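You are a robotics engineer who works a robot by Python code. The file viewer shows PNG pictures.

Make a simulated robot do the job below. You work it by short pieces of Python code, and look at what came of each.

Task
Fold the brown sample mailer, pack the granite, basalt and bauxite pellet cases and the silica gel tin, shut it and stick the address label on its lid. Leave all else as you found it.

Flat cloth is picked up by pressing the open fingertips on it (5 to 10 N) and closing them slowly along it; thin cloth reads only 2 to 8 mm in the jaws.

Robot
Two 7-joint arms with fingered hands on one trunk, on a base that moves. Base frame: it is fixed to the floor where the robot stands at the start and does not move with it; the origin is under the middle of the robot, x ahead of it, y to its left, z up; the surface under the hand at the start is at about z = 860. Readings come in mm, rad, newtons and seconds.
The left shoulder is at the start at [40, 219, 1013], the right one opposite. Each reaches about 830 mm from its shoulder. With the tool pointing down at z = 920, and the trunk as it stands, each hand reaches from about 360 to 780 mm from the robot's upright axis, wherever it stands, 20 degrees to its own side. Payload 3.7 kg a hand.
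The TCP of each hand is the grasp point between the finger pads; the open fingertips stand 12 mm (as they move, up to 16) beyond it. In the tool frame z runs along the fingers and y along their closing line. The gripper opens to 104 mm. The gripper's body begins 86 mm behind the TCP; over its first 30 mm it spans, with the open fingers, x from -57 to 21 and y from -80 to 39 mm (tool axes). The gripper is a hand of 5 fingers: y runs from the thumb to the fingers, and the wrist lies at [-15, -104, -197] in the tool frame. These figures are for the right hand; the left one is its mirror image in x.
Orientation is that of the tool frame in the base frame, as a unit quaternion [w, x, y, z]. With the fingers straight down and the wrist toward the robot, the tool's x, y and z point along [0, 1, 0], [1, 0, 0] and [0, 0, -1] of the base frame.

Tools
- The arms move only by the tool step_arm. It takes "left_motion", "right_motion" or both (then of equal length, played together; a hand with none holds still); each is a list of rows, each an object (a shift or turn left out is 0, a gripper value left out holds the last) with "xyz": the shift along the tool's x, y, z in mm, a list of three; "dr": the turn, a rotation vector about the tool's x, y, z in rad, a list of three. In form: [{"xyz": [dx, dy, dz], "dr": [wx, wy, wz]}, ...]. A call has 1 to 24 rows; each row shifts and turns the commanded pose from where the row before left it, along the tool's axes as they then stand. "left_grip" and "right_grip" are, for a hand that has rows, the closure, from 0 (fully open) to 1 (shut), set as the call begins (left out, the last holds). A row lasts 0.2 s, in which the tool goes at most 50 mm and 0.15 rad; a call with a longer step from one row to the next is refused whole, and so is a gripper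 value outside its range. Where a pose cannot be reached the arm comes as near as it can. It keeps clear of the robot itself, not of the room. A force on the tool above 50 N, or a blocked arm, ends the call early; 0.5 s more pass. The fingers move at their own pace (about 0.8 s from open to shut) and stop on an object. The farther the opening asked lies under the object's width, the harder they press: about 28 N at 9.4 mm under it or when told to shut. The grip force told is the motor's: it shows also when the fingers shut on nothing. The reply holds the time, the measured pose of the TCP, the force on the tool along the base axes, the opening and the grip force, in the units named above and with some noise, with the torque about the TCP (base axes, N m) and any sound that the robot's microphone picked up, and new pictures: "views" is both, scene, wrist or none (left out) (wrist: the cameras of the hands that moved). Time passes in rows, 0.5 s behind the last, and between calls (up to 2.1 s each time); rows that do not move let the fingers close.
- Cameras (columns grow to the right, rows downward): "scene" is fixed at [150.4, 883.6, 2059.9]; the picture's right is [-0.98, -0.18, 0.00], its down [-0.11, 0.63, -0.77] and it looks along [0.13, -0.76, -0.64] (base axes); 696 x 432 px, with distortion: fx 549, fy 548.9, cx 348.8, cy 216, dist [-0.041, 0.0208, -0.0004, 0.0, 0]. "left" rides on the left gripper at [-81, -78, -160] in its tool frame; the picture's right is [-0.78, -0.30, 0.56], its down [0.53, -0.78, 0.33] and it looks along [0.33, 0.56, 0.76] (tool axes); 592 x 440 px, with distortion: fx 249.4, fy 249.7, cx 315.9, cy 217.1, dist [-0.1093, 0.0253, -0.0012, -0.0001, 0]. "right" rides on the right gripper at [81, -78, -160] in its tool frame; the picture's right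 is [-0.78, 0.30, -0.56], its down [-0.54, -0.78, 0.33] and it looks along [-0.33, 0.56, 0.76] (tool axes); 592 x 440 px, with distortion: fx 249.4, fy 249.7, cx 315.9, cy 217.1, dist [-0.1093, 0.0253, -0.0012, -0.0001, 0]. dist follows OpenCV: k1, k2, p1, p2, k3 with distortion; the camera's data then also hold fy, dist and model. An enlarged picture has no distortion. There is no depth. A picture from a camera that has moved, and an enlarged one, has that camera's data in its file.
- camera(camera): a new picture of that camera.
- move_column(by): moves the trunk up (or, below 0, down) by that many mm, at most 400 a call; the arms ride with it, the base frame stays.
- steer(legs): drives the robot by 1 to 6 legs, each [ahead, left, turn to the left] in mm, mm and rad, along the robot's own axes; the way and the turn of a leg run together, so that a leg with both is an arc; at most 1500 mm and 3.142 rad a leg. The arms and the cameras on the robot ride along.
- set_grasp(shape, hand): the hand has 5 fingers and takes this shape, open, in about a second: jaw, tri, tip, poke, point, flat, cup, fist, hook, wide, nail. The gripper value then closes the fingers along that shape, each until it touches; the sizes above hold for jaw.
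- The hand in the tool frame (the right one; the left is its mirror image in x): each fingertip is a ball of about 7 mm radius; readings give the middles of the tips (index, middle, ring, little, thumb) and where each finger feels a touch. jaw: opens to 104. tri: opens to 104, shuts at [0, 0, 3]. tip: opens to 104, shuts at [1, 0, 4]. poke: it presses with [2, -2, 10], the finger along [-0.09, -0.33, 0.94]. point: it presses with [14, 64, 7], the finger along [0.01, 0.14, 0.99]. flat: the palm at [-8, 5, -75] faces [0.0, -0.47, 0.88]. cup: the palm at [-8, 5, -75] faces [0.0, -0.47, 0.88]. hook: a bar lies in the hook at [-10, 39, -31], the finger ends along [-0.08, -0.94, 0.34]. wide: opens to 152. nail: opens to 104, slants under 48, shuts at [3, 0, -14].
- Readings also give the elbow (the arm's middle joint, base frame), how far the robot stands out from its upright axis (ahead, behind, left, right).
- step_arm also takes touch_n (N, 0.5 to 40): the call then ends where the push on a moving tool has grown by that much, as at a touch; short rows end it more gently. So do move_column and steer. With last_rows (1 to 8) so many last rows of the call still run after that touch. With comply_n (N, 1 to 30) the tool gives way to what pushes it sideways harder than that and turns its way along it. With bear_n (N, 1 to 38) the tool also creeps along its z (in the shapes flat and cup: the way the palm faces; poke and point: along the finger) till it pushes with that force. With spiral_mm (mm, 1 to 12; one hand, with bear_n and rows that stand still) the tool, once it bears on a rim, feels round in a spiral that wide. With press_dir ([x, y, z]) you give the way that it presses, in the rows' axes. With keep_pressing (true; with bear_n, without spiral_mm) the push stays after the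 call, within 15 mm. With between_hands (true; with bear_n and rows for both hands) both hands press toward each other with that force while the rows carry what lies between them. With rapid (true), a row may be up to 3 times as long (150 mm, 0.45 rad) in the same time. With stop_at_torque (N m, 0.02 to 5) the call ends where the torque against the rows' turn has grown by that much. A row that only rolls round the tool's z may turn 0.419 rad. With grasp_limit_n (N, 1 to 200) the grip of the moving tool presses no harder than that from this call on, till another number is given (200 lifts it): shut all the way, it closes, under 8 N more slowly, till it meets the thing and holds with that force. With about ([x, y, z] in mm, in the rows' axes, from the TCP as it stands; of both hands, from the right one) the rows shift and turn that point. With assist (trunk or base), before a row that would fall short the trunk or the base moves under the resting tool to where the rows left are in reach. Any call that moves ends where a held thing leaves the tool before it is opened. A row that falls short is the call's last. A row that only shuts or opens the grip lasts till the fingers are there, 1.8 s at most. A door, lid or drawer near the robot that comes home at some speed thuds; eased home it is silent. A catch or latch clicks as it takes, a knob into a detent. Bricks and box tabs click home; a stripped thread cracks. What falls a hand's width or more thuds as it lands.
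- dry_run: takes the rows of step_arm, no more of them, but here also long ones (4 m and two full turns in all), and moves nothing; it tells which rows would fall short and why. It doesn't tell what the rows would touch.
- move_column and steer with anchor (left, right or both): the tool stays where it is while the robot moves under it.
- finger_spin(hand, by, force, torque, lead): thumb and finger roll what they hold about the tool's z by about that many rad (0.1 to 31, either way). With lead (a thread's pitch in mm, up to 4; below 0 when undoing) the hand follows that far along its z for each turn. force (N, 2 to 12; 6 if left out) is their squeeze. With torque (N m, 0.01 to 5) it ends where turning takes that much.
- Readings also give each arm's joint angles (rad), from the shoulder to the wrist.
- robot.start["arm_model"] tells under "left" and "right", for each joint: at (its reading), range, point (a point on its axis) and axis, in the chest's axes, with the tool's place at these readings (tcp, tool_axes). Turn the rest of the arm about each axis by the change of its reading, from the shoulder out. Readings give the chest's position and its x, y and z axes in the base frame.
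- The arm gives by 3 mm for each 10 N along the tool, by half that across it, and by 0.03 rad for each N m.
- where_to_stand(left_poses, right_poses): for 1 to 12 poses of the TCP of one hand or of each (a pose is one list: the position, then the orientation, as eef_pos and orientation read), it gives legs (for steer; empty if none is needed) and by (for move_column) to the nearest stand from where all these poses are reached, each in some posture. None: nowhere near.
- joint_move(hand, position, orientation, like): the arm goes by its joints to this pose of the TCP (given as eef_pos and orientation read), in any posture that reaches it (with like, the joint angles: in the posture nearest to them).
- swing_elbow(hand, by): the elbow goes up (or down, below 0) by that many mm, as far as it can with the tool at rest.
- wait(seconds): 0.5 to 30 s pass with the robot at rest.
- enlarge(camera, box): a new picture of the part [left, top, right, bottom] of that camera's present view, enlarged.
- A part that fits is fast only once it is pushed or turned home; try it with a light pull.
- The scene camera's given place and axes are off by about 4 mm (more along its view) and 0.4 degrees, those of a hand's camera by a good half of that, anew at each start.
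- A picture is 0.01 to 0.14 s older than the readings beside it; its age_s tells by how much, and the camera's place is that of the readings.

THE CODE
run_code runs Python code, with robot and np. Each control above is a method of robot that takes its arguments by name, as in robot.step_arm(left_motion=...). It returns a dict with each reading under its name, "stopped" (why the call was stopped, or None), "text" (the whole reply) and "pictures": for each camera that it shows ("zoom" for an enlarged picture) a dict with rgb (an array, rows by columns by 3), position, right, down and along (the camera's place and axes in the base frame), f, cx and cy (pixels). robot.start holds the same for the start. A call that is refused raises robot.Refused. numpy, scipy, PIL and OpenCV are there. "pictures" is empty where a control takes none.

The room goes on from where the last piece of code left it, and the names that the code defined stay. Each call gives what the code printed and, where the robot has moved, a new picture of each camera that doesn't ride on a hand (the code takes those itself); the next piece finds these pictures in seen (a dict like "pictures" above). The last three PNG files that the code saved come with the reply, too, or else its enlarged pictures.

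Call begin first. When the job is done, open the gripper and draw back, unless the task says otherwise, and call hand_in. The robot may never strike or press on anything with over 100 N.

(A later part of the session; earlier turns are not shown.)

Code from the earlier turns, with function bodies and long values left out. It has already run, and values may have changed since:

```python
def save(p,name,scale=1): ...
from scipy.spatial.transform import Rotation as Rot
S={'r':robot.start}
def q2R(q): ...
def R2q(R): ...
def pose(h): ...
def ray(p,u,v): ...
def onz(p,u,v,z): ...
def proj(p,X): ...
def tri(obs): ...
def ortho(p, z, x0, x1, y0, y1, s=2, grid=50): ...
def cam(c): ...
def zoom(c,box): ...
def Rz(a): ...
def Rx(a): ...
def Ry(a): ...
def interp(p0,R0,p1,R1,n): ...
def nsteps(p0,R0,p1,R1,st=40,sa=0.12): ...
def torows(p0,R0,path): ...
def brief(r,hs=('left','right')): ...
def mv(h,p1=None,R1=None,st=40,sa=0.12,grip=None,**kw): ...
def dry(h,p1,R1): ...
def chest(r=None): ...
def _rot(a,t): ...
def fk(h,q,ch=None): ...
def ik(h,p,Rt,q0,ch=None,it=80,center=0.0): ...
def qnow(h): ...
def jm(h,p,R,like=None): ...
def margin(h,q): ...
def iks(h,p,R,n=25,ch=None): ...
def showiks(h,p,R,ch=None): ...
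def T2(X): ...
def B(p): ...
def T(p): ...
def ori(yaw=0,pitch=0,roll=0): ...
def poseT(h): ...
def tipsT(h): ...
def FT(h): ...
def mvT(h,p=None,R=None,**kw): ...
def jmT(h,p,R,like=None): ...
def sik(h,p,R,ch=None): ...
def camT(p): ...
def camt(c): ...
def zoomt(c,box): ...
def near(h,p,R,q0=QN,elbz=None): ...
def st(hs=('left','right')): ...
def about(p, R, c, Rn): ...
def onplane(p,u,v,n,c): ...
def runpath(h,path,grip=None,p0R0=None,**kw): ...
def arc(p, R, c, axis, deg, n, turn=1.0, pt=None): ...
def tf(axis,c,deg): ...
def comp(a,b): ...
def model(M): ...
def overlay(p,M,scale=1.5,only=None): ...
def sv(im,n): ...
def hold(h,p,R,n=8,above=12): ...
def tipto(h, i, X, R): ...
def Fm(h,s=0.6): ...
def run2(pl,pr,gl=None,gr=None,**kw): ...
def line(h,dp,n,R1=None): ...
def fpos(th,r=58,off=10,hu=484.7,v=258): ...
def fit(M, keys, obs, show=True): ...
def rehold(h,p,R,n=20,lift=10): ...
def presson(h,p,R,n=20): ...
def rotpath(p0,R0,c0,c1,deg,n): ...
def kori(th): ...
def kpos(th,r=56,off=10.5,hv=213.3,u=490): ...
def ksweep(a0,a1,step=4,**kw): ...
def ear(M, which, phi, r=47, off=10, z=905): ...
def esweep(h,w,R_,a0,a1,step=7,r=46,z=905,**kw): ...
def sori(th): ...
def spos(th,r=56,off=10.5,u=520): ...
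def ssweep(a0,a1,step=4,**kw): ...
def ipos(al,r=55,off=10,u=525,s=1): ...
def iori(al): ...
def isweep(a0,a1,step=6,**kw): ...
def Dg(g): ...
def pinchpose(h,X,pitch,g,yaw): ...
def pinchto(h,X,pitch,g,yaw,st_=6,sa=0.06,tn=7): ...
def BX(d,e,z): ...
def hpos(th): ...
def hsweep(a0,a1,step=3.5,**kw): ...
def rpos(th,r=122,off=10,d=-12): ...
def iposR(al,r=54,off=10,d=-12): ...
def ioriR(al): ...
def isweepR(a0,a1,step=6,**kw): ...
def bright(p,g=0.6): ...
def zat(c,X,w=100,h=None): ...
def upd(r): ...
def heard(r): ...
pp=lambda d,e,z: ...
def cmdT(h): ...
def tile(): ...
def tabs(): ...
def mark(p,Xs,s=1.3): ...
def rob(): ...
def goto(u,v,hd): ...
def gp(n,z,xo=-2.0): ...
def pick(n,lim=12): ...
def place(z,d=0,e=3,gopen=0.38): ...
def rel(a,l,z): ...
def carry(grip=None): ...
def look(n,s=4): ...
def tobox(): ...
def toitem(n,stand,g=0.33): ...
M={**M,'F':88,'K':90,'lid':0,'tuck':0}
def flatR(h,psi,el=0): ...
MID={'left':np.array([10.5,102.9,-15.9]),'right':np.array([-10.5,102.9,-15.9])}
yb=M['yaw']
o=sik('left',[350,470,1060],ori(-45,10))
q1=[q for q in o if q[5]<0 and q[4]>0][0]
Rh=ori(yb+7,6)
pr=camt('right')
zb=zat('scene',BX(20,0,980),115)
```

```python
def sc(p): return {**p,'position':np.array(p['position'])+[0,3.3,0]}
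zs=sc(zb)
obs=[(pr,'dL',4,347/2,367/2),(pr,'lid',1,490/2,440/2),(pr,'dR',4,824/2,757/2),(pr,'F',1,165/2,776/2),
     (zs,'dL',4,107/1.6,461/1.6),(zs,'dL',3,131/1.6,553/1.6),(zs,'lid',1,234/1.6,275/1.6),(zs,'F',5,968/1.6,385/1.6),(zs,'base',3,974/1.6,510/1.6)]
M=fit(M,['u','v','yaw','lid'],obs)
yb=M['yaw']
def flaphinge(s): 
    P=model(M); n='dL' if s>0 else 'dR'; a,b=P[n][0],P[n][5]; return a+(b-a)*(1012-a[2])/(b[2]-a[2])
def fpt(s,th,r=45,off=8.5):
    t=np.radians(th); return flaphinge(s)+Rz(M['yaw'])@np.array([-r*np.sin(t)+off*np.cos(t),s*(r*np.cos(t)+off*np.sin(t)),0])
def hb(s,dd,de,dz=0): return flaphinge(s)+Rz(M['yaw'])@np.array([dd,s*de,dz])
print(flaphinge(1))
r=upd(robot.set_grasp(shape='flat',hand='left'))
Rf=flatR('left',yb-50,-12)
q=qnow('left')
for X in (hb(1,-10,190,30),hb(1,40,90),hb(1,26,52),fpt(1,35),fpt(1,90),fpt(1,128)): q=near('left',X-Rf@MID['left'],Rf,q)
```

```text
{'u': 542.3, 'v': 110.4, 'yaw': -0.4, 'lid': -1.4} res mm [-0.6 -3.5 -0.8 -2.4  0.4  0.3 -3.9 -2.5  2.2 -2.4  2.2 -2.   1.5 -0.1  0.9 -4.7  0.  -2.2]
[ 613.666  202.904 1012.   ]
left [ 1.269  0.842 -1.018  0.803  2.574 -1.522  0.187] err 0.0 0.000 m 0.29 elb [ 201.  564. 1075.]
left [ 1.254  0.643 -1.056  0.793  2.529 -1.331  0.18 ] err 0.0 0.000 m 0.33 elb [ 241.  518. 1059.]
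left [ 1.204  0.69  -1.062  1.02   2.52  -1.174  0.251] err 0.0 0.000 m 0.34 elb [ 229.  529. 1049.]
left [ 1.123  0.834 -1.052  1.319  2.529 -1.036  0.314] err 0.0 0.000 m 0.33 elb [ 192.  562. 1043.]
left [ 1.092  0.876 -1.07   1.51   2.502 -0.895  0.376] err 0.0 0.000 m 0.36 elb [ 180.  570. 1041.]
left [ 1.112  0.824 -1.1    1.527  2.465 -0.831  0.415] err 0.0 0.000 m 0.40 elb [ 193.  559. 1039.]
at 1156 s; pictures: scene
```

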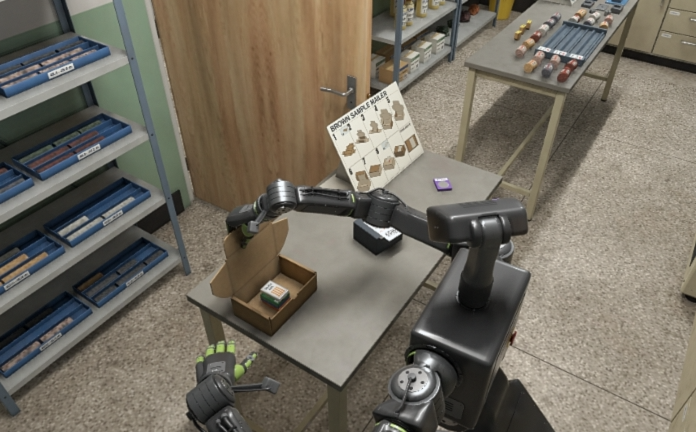

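```python
def tipmove(h,X,R,**kw): return mvT(h,np.array(X)-R@MID[h],R,**kw)
r=tipmove('left',hb(1,-50,200,30),Rf,st=25,sa=0.1); st('left')
r=tipmove('left',hb(1,40,95),Rf,st=20,touch_n=3)
r=tipmove('left',hb(1,28,54),Rf,st=8,touch_n=2); st('left')
print((tipsT('left')-flaphinge(1)).round(1))
save(camt('right'),'a.png',1.6); save(camt('left'),'b.png',1.6)
```

```text
left flat p [ 466.6  423.7 1069.2] z [-0.39 -0.92 -0.1 ] y [ 0.91 -0.36 -0.19] F [ 0.1  0.9 -0.2] gap 0.0 gf 0.1 idx [ 565.4  409.1 1064.9] th [ 541.   439.5 1103.9] qm 0.29 elb [ 156.  587. 1070.]
  >> right_still pressing with: 8 | right_touch: [[7.5, 4.6, 4.2], [-9.8, 0.8, 2.8], [-27.3, -1.7, -0.6], [-41.7, -3.0, -13.7], [-0.4, -1.4, 2.3]]
left flat p [ 542.8  278.1 1038.6] z [-0.39 -0.92 -0.1 ] y [ 0.91 -0.36 -0.18] F [0.6 0.4 0.5] gap 0.0 gf 0.0 idx [ 641.6  263.6 1034.4] th [ 617.2  294.  1073.4] qm 0.47 elb [ 226.  516. 1036.]
  >> right_still pressing with: 8 | right_touch: [[6.8, 4.3, 3.7], [-9.1, 0.5, 2.8], [-26.4, -1.6, -2.2], -, [-1.7, -0.7, 3.5]]
[[ 28.   60.7  22.4]
 [ 32.4  55.9  -2.1]
 [ 24.   66.4 -21.1]
 [  4.3  90.3 -37.9]
 [  3.5  91.1  61.4]]
at 1168 s; pictures: scene, a.png, b.png
```

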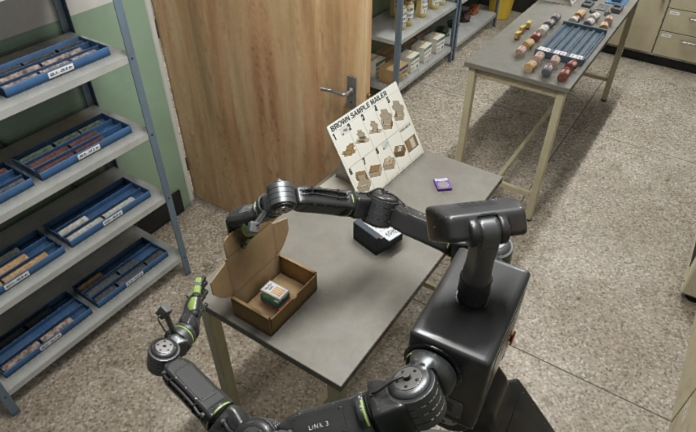

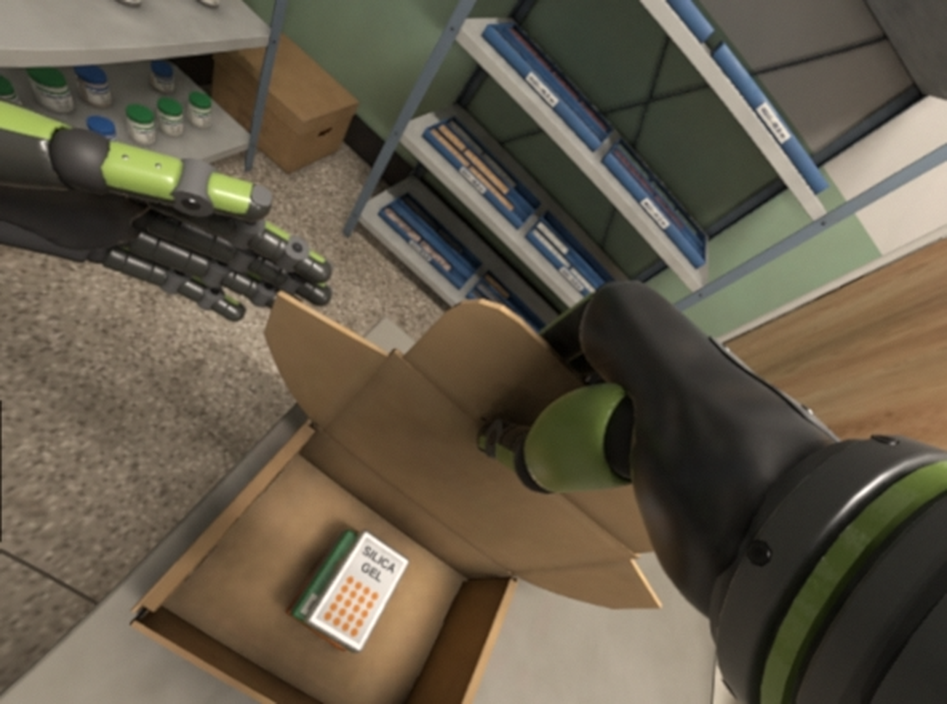

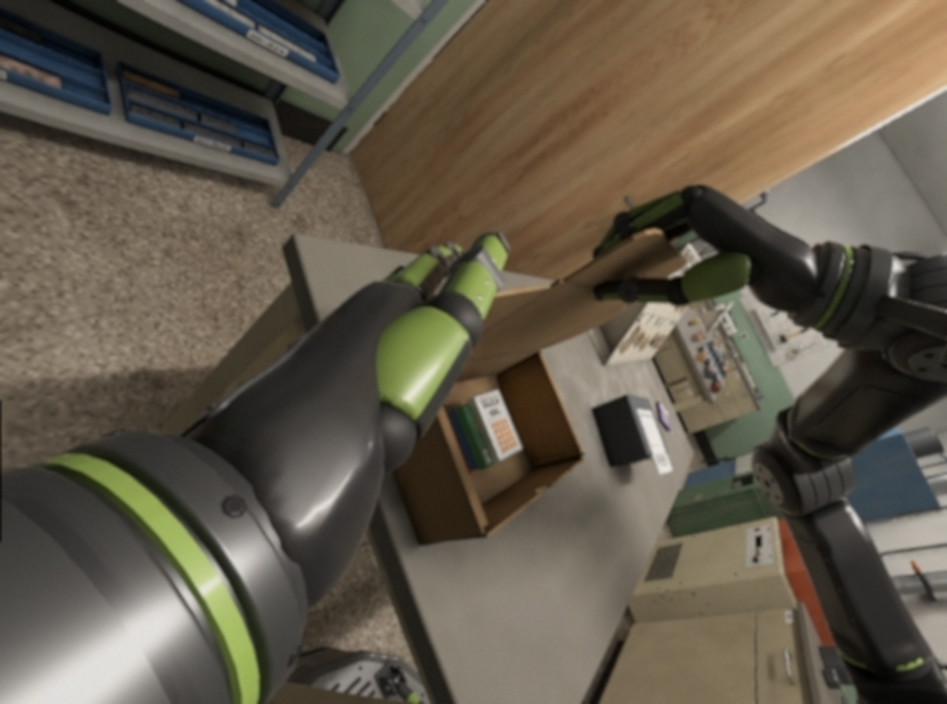

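```python
MID['left']=np.array(S['r']['left_fingertips'][1]); print(MID['left'])
def sweep(h,s,ths,R,r_=45):
    for th in ths:
        r=tipmove(h,fpt(s,th,r_),R,st=5,touch_n=7); stp=r['stopped']
        F=Fm(h); print(th,'F',np.round(F,1),'tip',(tipsT(h)[1]-flaphinge(s)).round(1),[i for i,t in enumerate(S['r'].get(h+'_touch') or []) if t],'STOP' if stp else '')
        if stp: break
sweep('left',1,(15,35,50,65,80,92),Rf)
pr=camt('right'); sv(overlay(pr,{**M,'dL':92},1.8,only=['F','lid','tuck','dL','dR']),'a.png'); save(zat('scene',BX(20,40,980),115),'b.png',1.4)
```

```text
[ 11.2 106.6 -19.1]
15 F [ 1.1  1.  -0.4] tip [-0.8 46.2  1.9] [2] 
35 F [1.  1.2 0.2] tip [-19.1  43.   -1.5] [0, 2] 
50 F [ 1.8  1.  -0.4] tip [-27.8  36.6   0.7] [0, 1] 
65 F [ 1.6  1.3 -0.2] tip [-36.7  26.2  -0.1] [1] 
80 F [ 1.9  1.9 -0.2] tip [-42.9  18.4   0.9] [1] 
92 F [1.  1.9 0.2] tip [-45.    7.9   0.9] [1]
at 1180 s; pictures: scene, a.png, b.png
```

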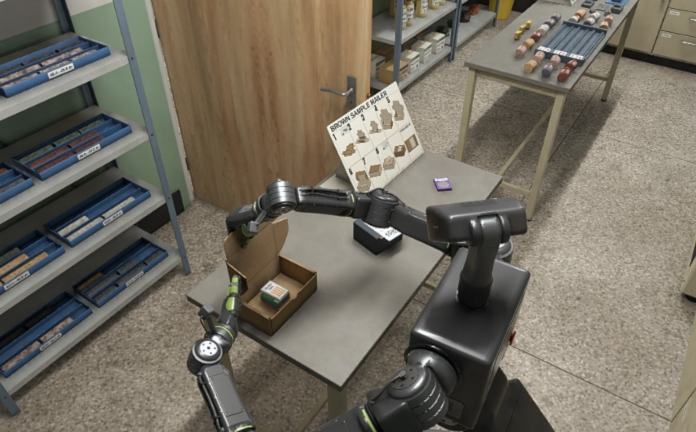

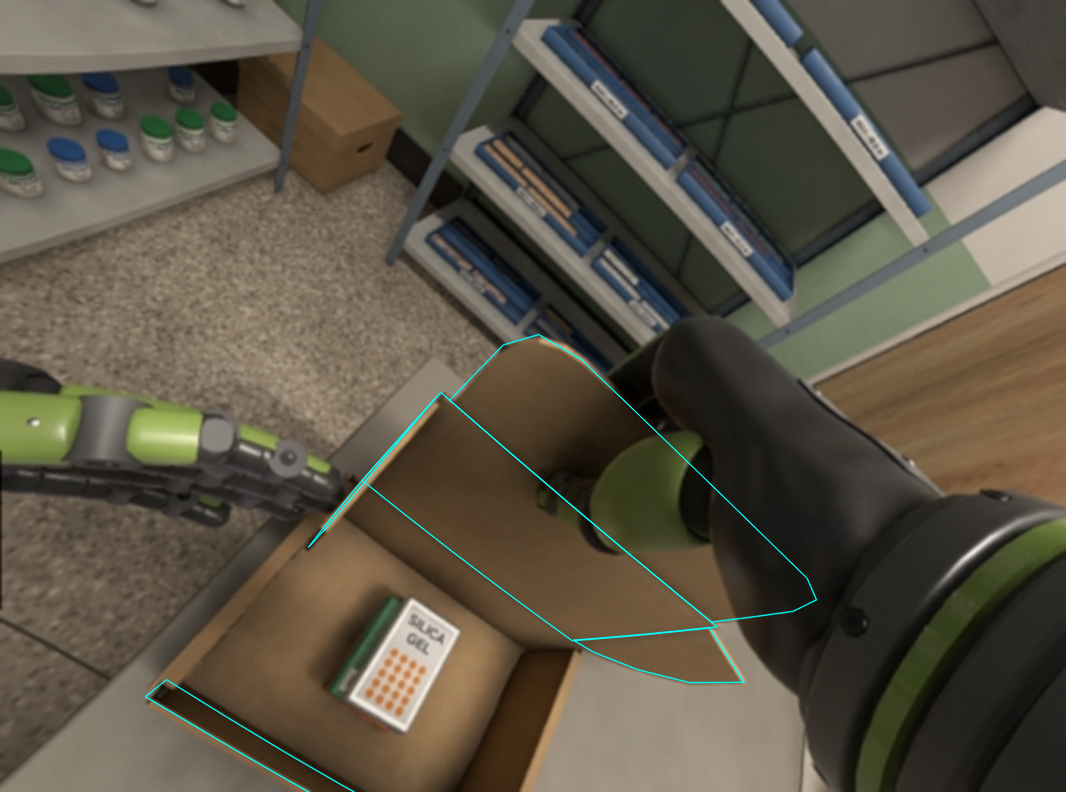

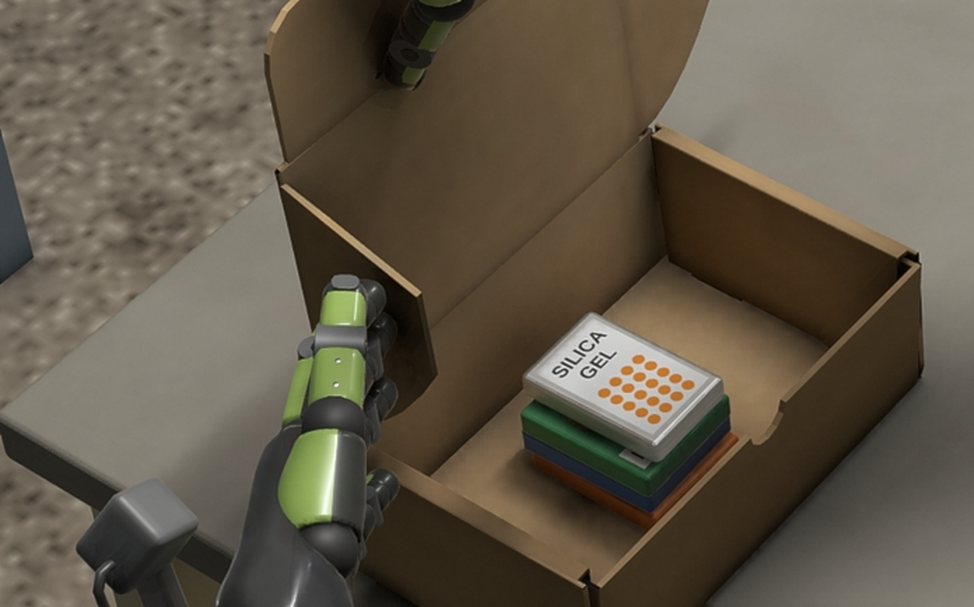

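```python
sweep('left',1,(104,114,124),Rf)
za=zat('right',flaphinge(1)+[-30,-10,10],70)
for th in (110,95,80,65): r=tipmove('left',fpt(1,th),Rf,st=6)
r=upd(robot.wait(seconds=2))
zb_=zat('right',flaphinge(1)+[-30,-10,10],70)
sv(overlay(za,{**M,'dL':124},1.4,only=['lid','dL']),'a.png'); sv(overlay(zb_,{**M,'dL':90},1.4,only=['lid','dL']),'b.png')
```

```text
104 F [0.6 1.3 0.3] tip [-46.7  -3.5   0.9] [1] 
114 F [-0.2  1.9  0.8] tip [-46.   -9.9  -1.3] [1] 
124 F [-0.4  2.2 -0.3] tip [-41.9 -17.3   0.5] [1]
at 1191 s; pictures: scene, a.png, b.png
```

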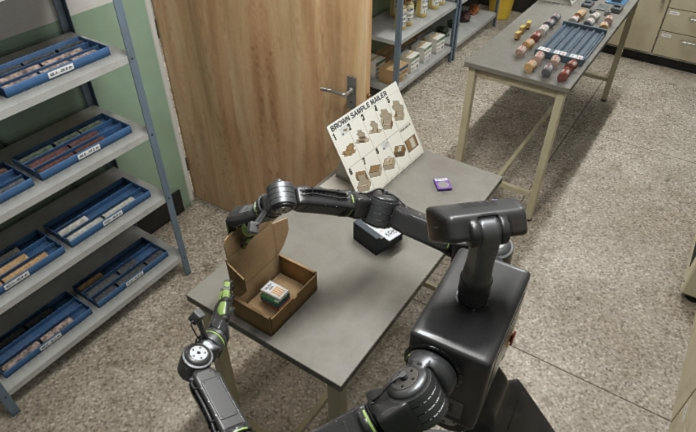

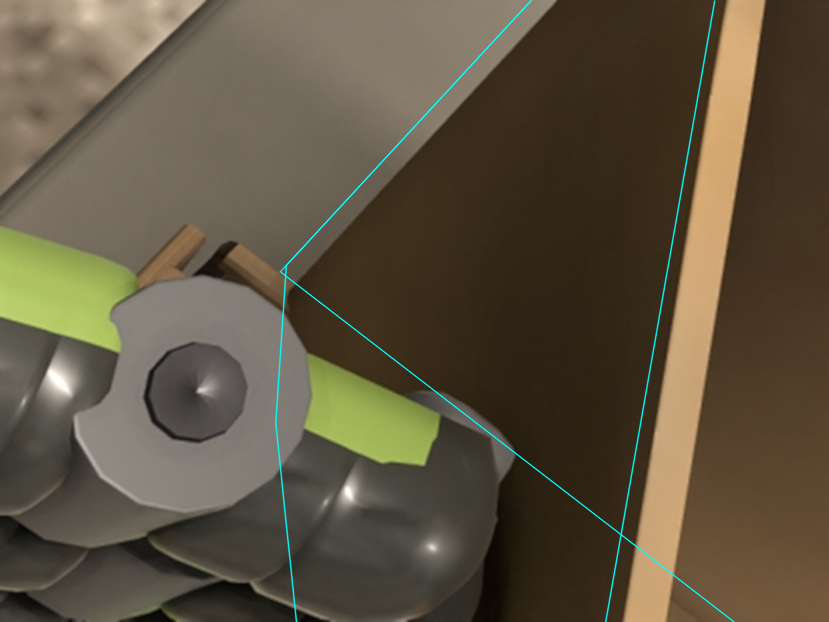

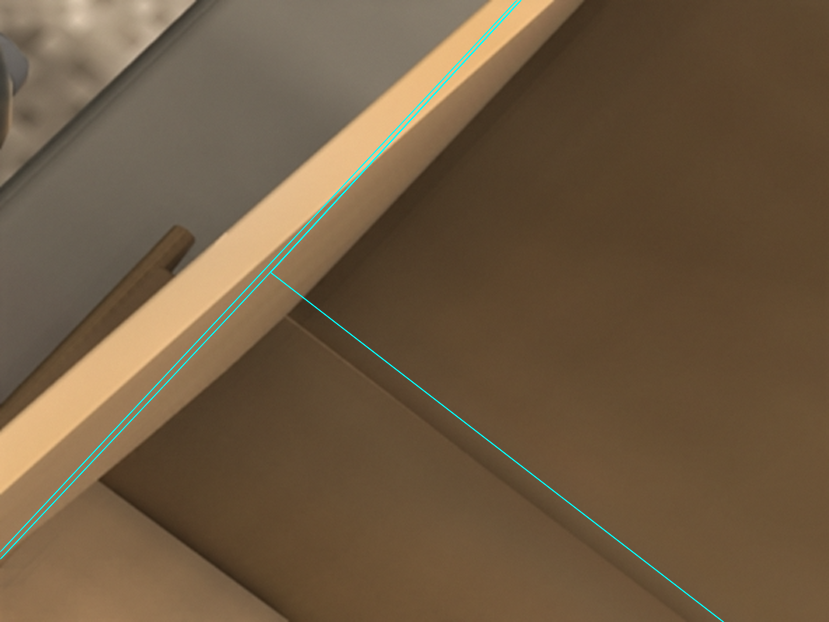

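```python
zc=zat('right',flaphinge(1)+[-45,0,-10],170)
sv(overlay(zc,{**M,'dL':84},1.8,only=['lid','dL','pL']),'a.png')
```

```text
at 1191 s; pictures: a.png
```

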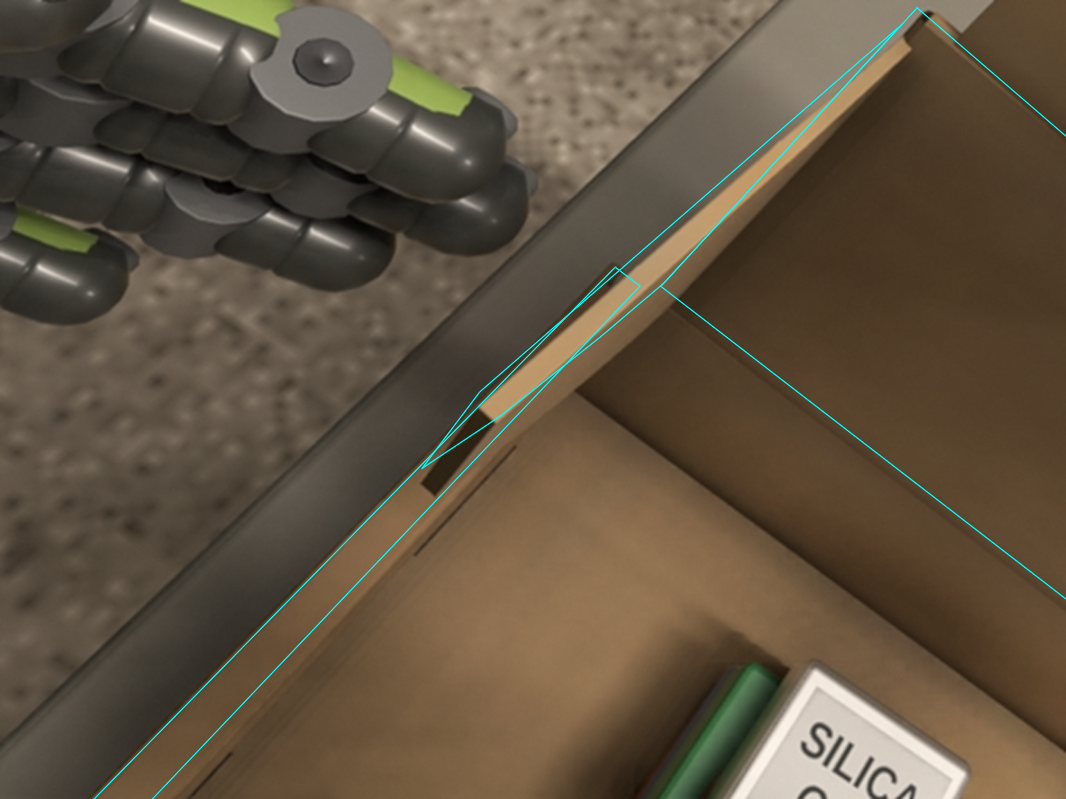

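```python
for th in (80,95,110,122): r=tipmove('left',fpt(1,th),Rf,st=6)
sweep('left',1,(131.5,),Rf)
for th in (118,100,85,65): r=tipmove('left',fpt(1,th),Rf,st=6)
r=upd(robot.wait(seconds=2))
M['v']-=1.5
zc=zat('right',flaphinge(1)+[-45,0,-10],170)
sv(overlay(zc,{**M,'dL':90},1.8,only=['lid','dL']),'a.png')
```

```text
131.5 F [-1.1  1.4 -0. ] tip [-43.3 -26.    0.6] [1]
at 1202 s; pictures: scene, a.png
```

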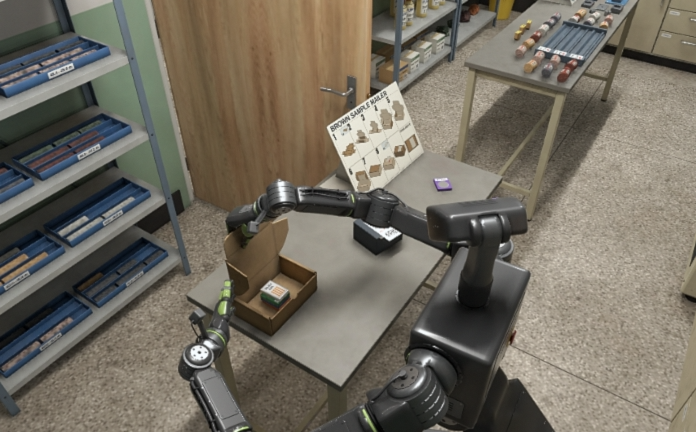

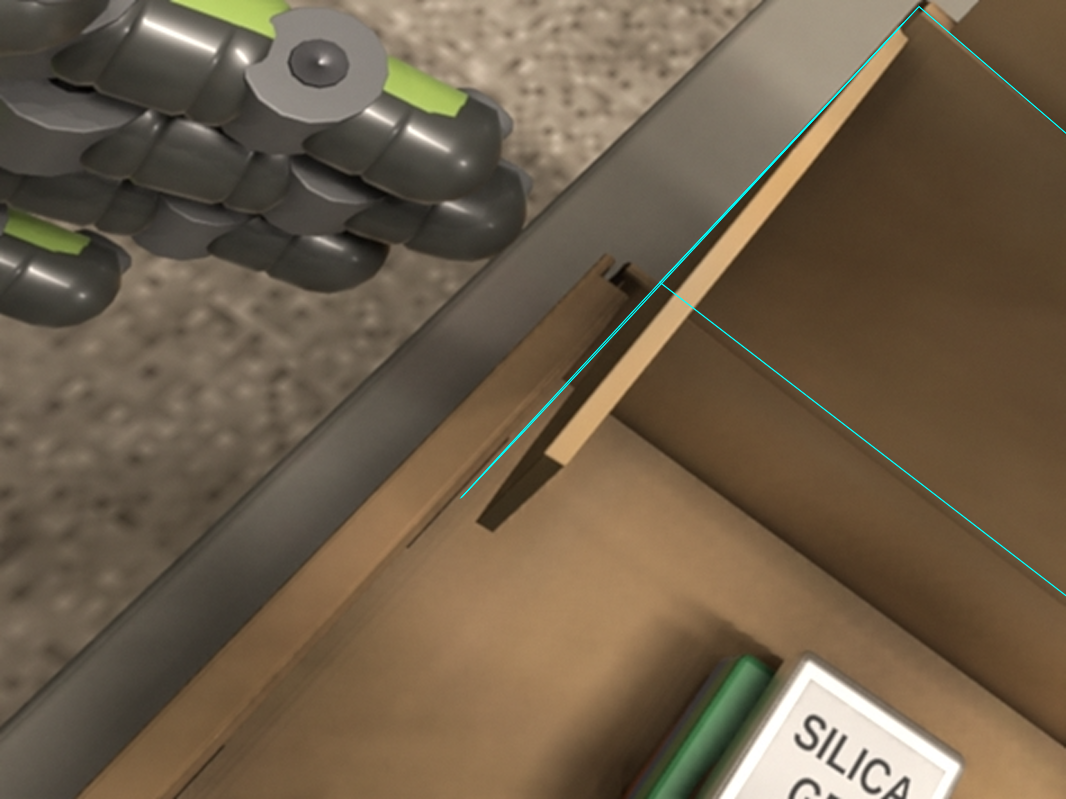

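```python
M['dL']=93.5
r=tipmove('left',hb(1,-60,130,20),Rf,st=15)
r=upd(robot.step_arm(right_motion=[{'xyz':[0,0,-1.5]},{},{}]))
r=upd(robot.step_arm(right_motion=[{}]*5,right_grip=0.6))
r=mvT('right',BX(69,30,1160),Rh,st=12); st('right')
r=mvT('right',[480,-170,1130],ori(40,15),st=25,sa=0.1); st('right')
r=mvT('left',[480,340,1150],ori(-40,20),st=25,sa=0.1); st('left')
r=upd(robot.set_grasp(shape='jaw',hand='left'))
Rh2=ori(yb-11,6)
q=near('left',BX(70,-30,1160),Rh2,qnow('left')); near('left',BX(70,-30,1075),Rh2,q)
r=mvT('left',BX(20,60,1175),ori(-25,10),st=25,sa=0.1,grip=0.6,grasp_limit_n=200)
r=mvT('left',BX(70,-30,1162),Rh2,st=20,sa=0.1); st('left')
pl=camt('left'); sv(overlay(pl,M,1.8,only=['base','F','K','lid','tuck','dL','dR']),'a.png')
```

```text
right jaw p [ 611.8  137.5 1155.4] z [ 0.1   0.01 -1.  ] y [0.98 0.2  0.1 ] F [ 0.  -0.8  0.5] gap 42.9 gf 0.1 idx [ 637.8  148.7 1155.4] th [ 584.6  131.8 1148.6] qm 0.42 elb [ 342. -103. 1190.]
right jaw p [ 480.7 -171.6 1128.1] z [ 0.2   0.17 -0.96] y [0.74 0.62 0.26] F [ 0.8  0.4 -0.2] gap 42.9 gf 0.0 idx [ 497.9 -149.7 1132.8] th [ 460.6 -188.6 1116.8] qm 0.61 elb [ 185. -393. 1096.]
left flat p [ 478.6  341.4 1150.3] z [ 0.26 -0.22 -0.94] y [ 0.72 -0.6   0.34] F [-0.5  0.7  0.2] gap 96.1 gf 0.2 idx [ 533.8  280.2 1206.7] th [ 480.   286.3 1213.2] qm 0.75 elb [ 165.  593. 1131.]
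left [ 1.828 -0.05  -1.211  0.853  1.094 -1.388  0.615] err 0.0 0.000 m 0.35 elb [ 306.  309. 1224.]
left [ 1.671  0.033 -1.285  1.058  1.006 -1.314  0.749] err 0.0 0.000 m 0.43 elb [ 316.  336. 1174.]
left jaw p [ 613.   77. 1160.] z [ 0.1  -0.03 -0.99] y [ 0.98 -0.2   0.1 ] F [ 0.   0.  -0.4] gap 40.5 gf 0.1 idx [ 639.5   65.8 1158.5] th [ 584.9   82.1 1154.5] qm 0.37 elb [ 304.  312. 1231.]
at 1222 s; pictures: scene, a.png
```

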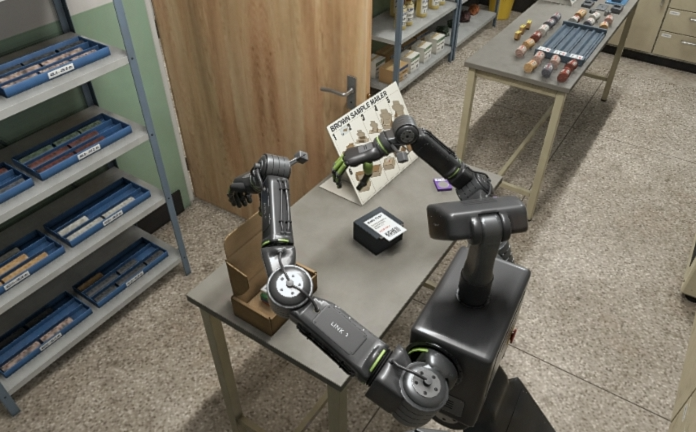

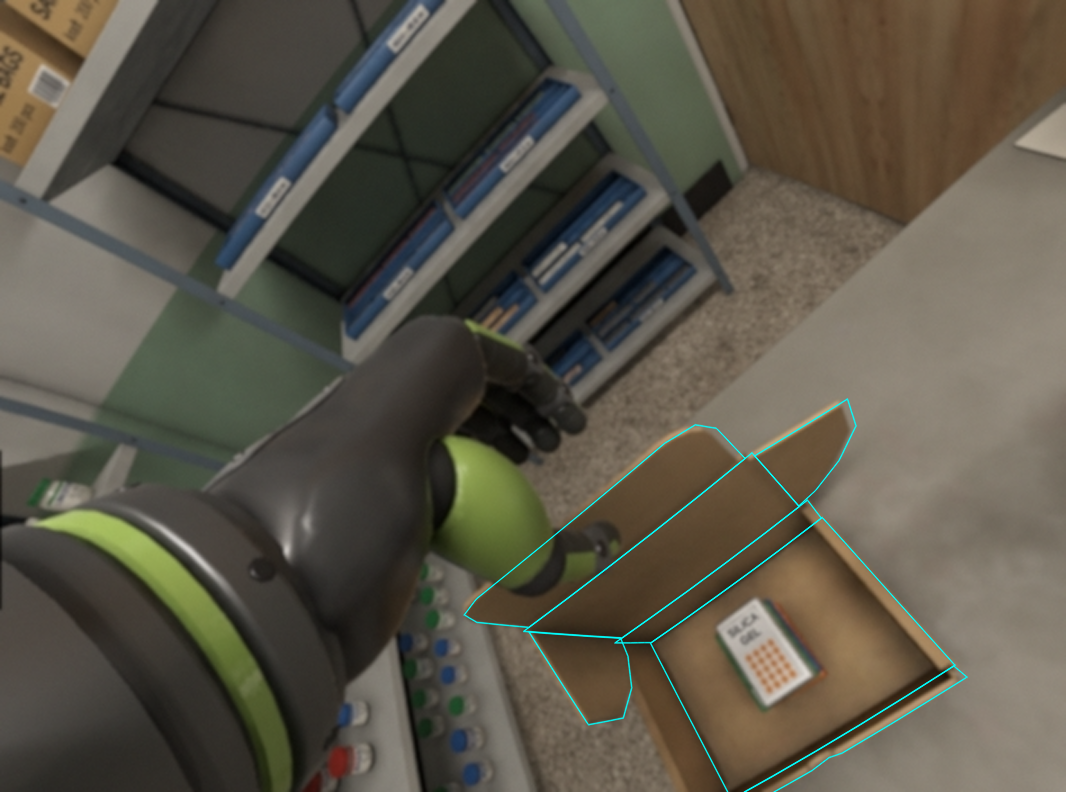

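```python
r=mvT('left',BX(72,-30,1075),Rh2,st=8,touch_n=2); st('left')
r=upd(robot.step_arm(left_motion=[{}]*4,left_grip=0.85))
r=upd(robot.step_arm(left_motion=[{}]*6,left_grip=1.0)); st('left')
r=upd(robot.step_arm(left_motion=[{}]*8,bear_n=8,keep_pressing=True)); st('left')
r=upd(robot.set_grasp(shape='flat',hand='right'))
pl=camt('left'); sv(overlay(pl,M,2,only=['base','F','K','lid','tuck','dL','dR']),'a.png')
zb=zat('scene',BX(20,0,980),125); sv(overlay(zb,M,1.6,only=['base','F','K','lid','tuck','dL','dR']),'b.png')
```

```text
left jaw p [ 613.8   77.2 1076.2] z [ 0.1  -0.03 -0.99] y [ 0.97 -0.2   0.1 ] F [ 0.  -0.1 -0.8] gap 40.5 gf 0.1 idx [ 640.3   66.  1074.7] th [ 585.7   82.4 1070.7] qm 0.46 elb [ 312.  342. 1196.]
left jaw p [ 615.3   79.1 1075.2] z [ 0.1  -0.02 -0.99] y [ 0.97 -0.2   0.11] F [-0.4  0.6 -0.3] gap 0.0 gf 27.9 idx [ 620.5   70.7 1071.4] th [ 609.3   79.7 1072.1] qm 0.46 elb [ 315.  340. 1194.]
  >> left_mean force: [-0.03, 0.05, 0.04] | left_touch: [[-8.2, 3.1, 4.4], [11.4, -0.6, 2.0], [26.8, -3.9, -0.7], -, [-0.4, -1.4, 2.0]] | right_mean force: [-0.16, -0.06, -0.11]
left jaw p [ 616.    78.5 1074.3] z [ 0.11 -0.02 -0.99] y [ 0.97 -0.2   0.11] F [0.2 0.5 8.3] gap 0.0 gf 28.6 idx [ 621.6   71.1 1071.5] th [ 610.    79.1 1071.2] qm 0.46 elb [ 314.  340. 1192.]
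  >> left_mean force: [0.39, 0.37, 6.33] | left_still pressing with: 8 | left_touch: [[-7.0, 2.2, 3.9], [9.6, -0.9, 2.5], [26.2, -4.3, -0.6], -, [0.4, -2.2, 1.8]] | right_mean force: [-0.01, -0.03, -0.13]
at 1233 s; pictures: scene, a.png, b.png
```

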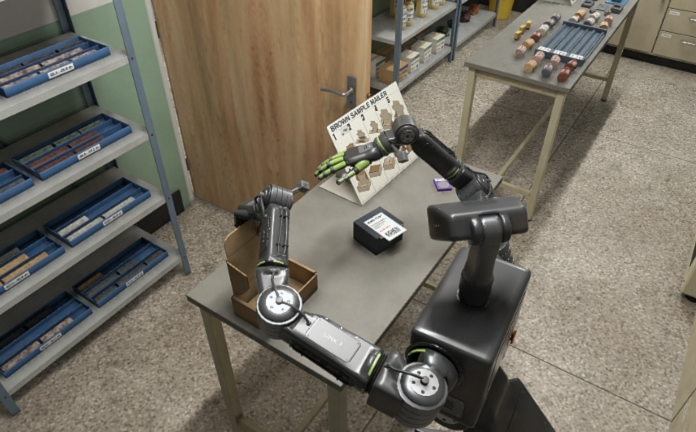

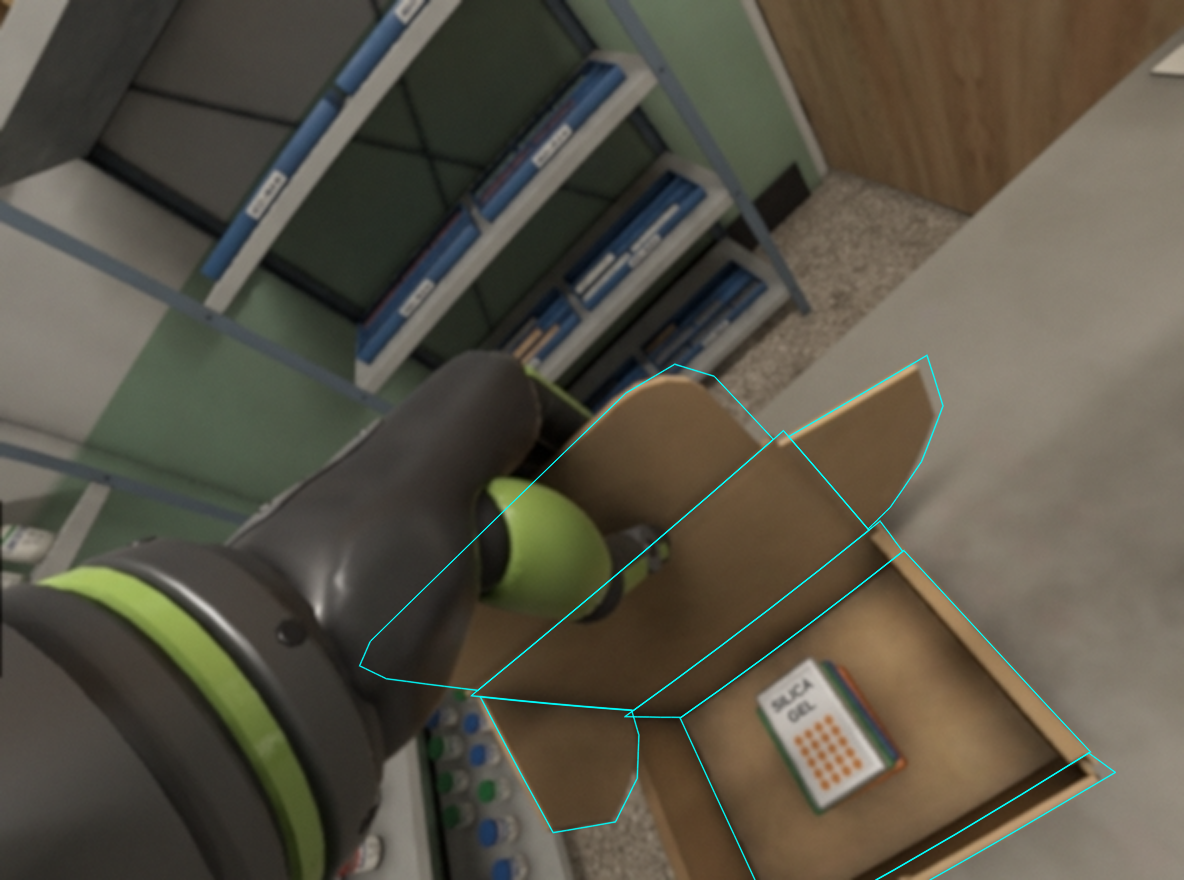

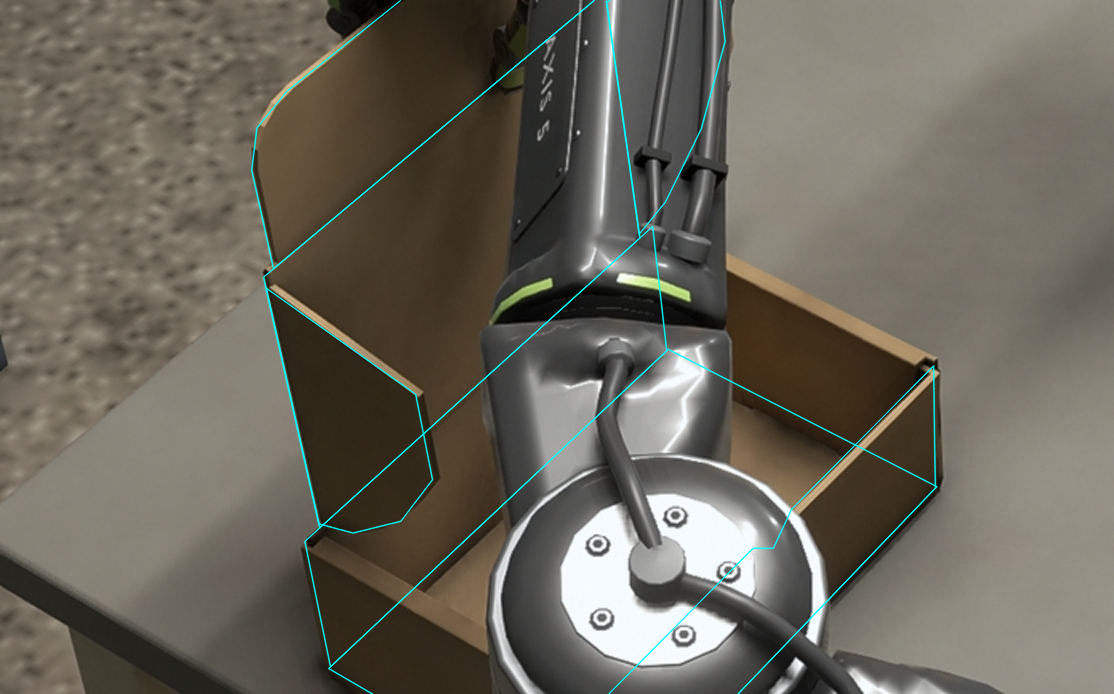

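```python
Rg=flatR('right',yb+50,-14)
r=upd(robot.wait(seconds=0.5)); MID['right']=np.array(r['right_fingertips'][1]); print(MID['right'])
q=qnow('right')
for X in (hb(-1,-40,170,50),hb(-1,40,95),hb(-1,26,52),fpt(-1,35),fpt(-1,90),fpt(-1,128)): q=near('right',X-Rg@MID['right'],Rg,q)
r=tipmove('right',hb(-1,-40,170,50),Rg,st=25,sa=0.1); st('right')
MID['right']=np.array(S['r']['right_fingertips'][1]); print(MID['right'])
r=tipmove('right',hb(-1,40,95),Rg,st=20,touch_n=3)
r=tipmove('right',hb(-1,28,54),Rg,st=8,touch_n=2); st('right')
if not r['stopped']:
    sweep('right',-1,(15,35,50,65,80,92,104,114,124),Rg)
    for th in (110,95,80,65): r=tipmove('right',fpt(-1,th),Rg,st=6)
    r=upd(robot.wait(seconds=2))
def lc(p): return {**p,'position':np.array(p['position'])-[0,4,0]}
zc=lc(zat('left',flaphinge(-1)+[-45,0,-10],170))
sv(overlay(zc,{**M,'dR':85},1.8,only=['lid','dR','pR']),'a.png')
```

```text
[-11.2 106.4 -19.1]
right [ 0.722  1.096 -0.334  1.381  2.37  -1.364  0.512] err 0.0 0.000 m 0.49 elb [ 165. -388. 1034.]
right [ 0.916  0.797 -0.506  1.136  2.176 -1.315  0.443] err 0.0 0.000 m 0.69 elb [ 239. -323. 1010.]
right [ 0.861  0.795 -0.521  1.309  2.147 -1.187  0.532] err 0.1 0.000 m 0.72 elb [ 232. -323.  999.]
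right [ 0.723  0.896 -0.48   1.555  2.169 -1.076  0.605] err 0.0 0.000 m 0.69 elb [ 198. -348.  993.]
right [ 0.674  0.917 -0.501  1.72   2.122 -0.957  0.694] err 0.0 0.000 m 0.74 elb [ 188. -353.  989.]
right [ 0.723  0.863 -0.561  1.731  2.053 -0.91   0.754] err 0.0 0.000 m 0.78 elb [ 202. -340.  986.]
right flat p [ 468.3 -170.1 1091.8] z [-0.37  0.92 -0.11] y [ 0.91  0.35 -0.21] F [-0.8  0.9  0.4] gap 96.1 gf 0.1 idx [ 567. -158. 1086.] th [ 544.2 -186.  1124.5] qm 0.49 elb [ 164. -392. 1032.]
  >> left_still pressing with: 8 | left_touch: [[-5.0, 2.7, 3.3], [9.1, -1.7, 1.8], [27.3, -4.5, -1.6], -, [0.0, -1.8, 2.6]]
[-11.2 106.4 -19.1]
right flat p [ 536.4  -55.7 1043.8] z [-0.38  0.92 -0.12] y [ 0.91  0.35 -0.22] F [0.5 0.4 0.2] gap 96.1 gf 0.1 idx [ 635.1  -43.5 1037.4] th [ 612.5  -71.1 1076.3] qm 0.72 elb [ 230. -326. 1005.]
  >> left_still pressing with: 8 | left_touch: [[-6.3, 2.4, 2.6], [9.0, -0.4, 2.3], [26.6, -4.2, -2.5], -, [0.2, -2.2, 3.5]]
15 F [ 1.2 -0.7  0.3] tip [ -3.5 -45.6  -0.5] [2] 
35 F [ 1.6 -0.5  0.4] tip [-18.7 -40.9  -1.1] [0, 2] 
50 F [ 1.5 -1.4  0.5] tip [-26.6 -36.8   1.2] [0, 1] 
65 F [ 1.7 -1.5  0.2] tip [-39.7 -25.8  -0.5] [0, 1] 
80 F [ 0.  -1.6 -0.4] tip [-42.3 -16.9   0.9] [1] 
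92 F [-0.5 -1.9 -0.3] tip [-45.3  -7.7   0.7] [1] 
104 F [ 0.6 -1.9 -0.4] tip [-48.    3.2   1.3] [1] 
114 F [-0.4 -2.5 -0.3] tip [-45.   12.    1.5] [1] 
124 F [-0.1 -2.   0.4] tip [-42.3  18.3   0.5] [1]
at 1267 s; pictures: scene, a.png
```

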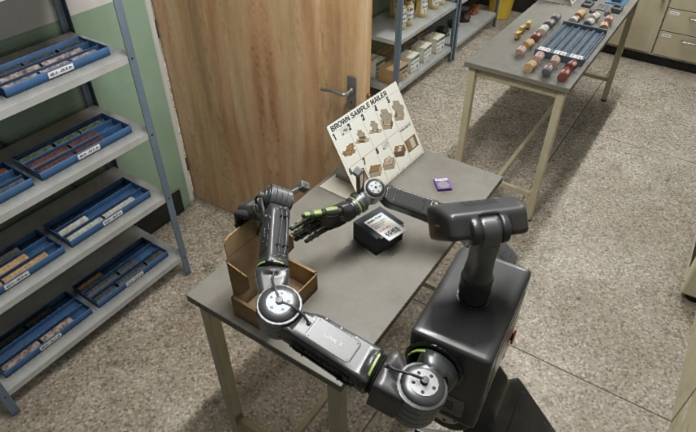

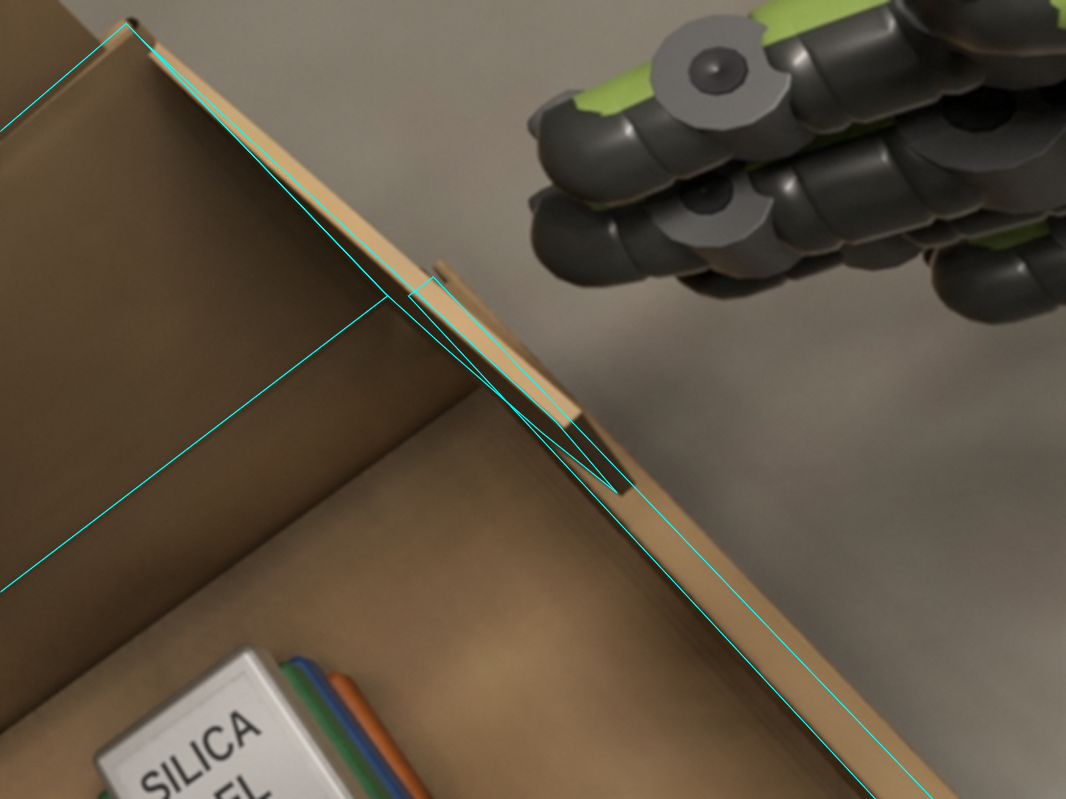

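```python
for th in (80,95,110,121): r=tipmove('right',fpt(-1,th),Rg,st=6)
sweep('right',-1,(129.5,),Rg)
for th in (118,100,85,65): r=tipmove('right',fpt(-1,th),Rg,st=6)
r=upd(robot.wait(seconds=2))
zc=lc(zat('left',flaphinge(-1)+[-45,0,-10],170))
sv(overlay(zc,{**M,'dR':90},1.8,only=['lid','dR']),'a.png')
```

```text
129.5 F [-0.9 -1.5 -0.1] tip [-44.1  23.2   1. ] [1]
at 1277 s; pictures: scene, a.png
```

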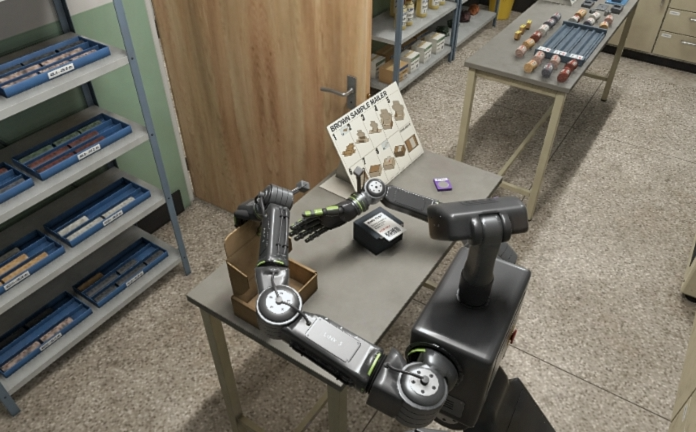

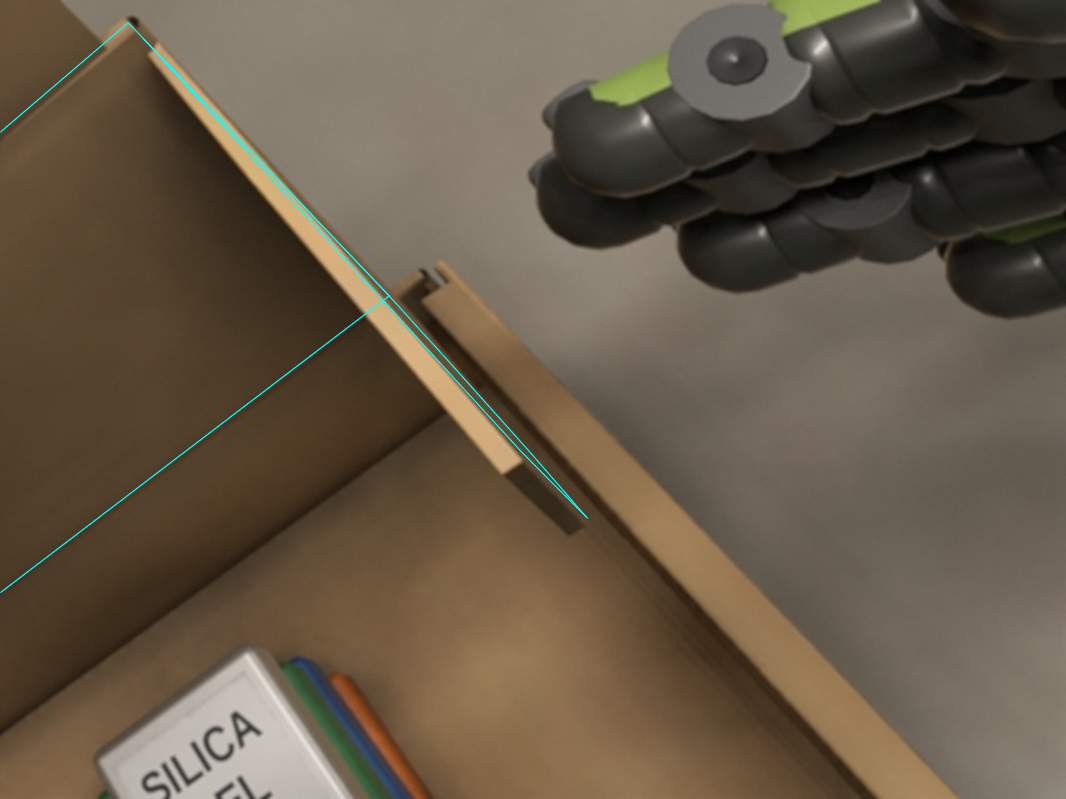

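```python
M['dR']=92
r=tipmove('right',hb(-1,-40,130,40),Rg,st=15)
r=mvT('right',[560,-150,1040],ori(80,10),st=25,sa=0.1)
r=upd(robot.set_grasp(shape='jaw',hand='right'))
r=mvT('right',[560,-130,1000],ori(80,10),st=25,grip=1.0); st('right')
eax=Rz(M['yaw'])@np.array([0,1.,0])
Cc=model(M)['tuck'][0]*.5+model(M)['tuck'][-1]*.5; print('crease',Cc)
def Rax(deg): return Rot.from_rotvec(-eax*np.radians(deg)).as_matrix()
q=qnow('left')
for th in (0,25,50,75,98):
    p=Cc+Rax(th)@np.array([0,-5,59.]); q=near('left',p,Rax(th*0.88)@Rh2,q)
print(Rax(90)@np.array([0,0,1.]))
save(camt('right'),'a.png',1.5)
```

```text
right jaw p [ 560.1 -130.6 1000.6] z [ 0.03  0.17 -0.98] y [0.17 0.97 0.18] F [-0.  -0.2  0.4] gap 76.3 gf 0.0 idx [ 562.3  -84.1 1005. ] th [ 552.9 -172.6  989.1] qm 0.37 elb [ 282. -300. 1060.]
  >> left_still pressing with: 8 | left_touch: [[-6.8, 1.8, 3.7], [10.4, -1.6, 1.7], [25.6, -3.9, -1.3], -, [-0.5, -2.9, 2.8]]
crease [ 614.238  108.398 1061.962]
left [ 1.815  0.088 -1.374  1.026  1.192 -1.296  0.7  ] err 0.1 0.000 m 0.49 elb [ 308.  350. 1215.]
left [ 1.791  0.288 -1.509  1.585  0.745 -1.202  1.162] err 0.0 0.000 m 0.69 elb [ 298.  412. 1203.]
left [ 1.687  0.35  -1.648  1.871  0.136 -1.302  1.491] err 0.0 0.000 m 0.64 elb [ 298.  431. 1168.]
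left [ 1.53   0.329 -1.829  1.883 -0.488 -1.454  1.687] err 0.0 0.000 m 0.55 elb [ 301.  425. 1117.]
left [ 1.396  0.249 -1.978  1.648 -0.96  -1.596  1.86 ] err 0.0 0.000 m 0.41 elb [ 303.  402. 1073.]
[-1.     0.007 -0.   ]
at 1286 s; pictures: scene, a.png
```

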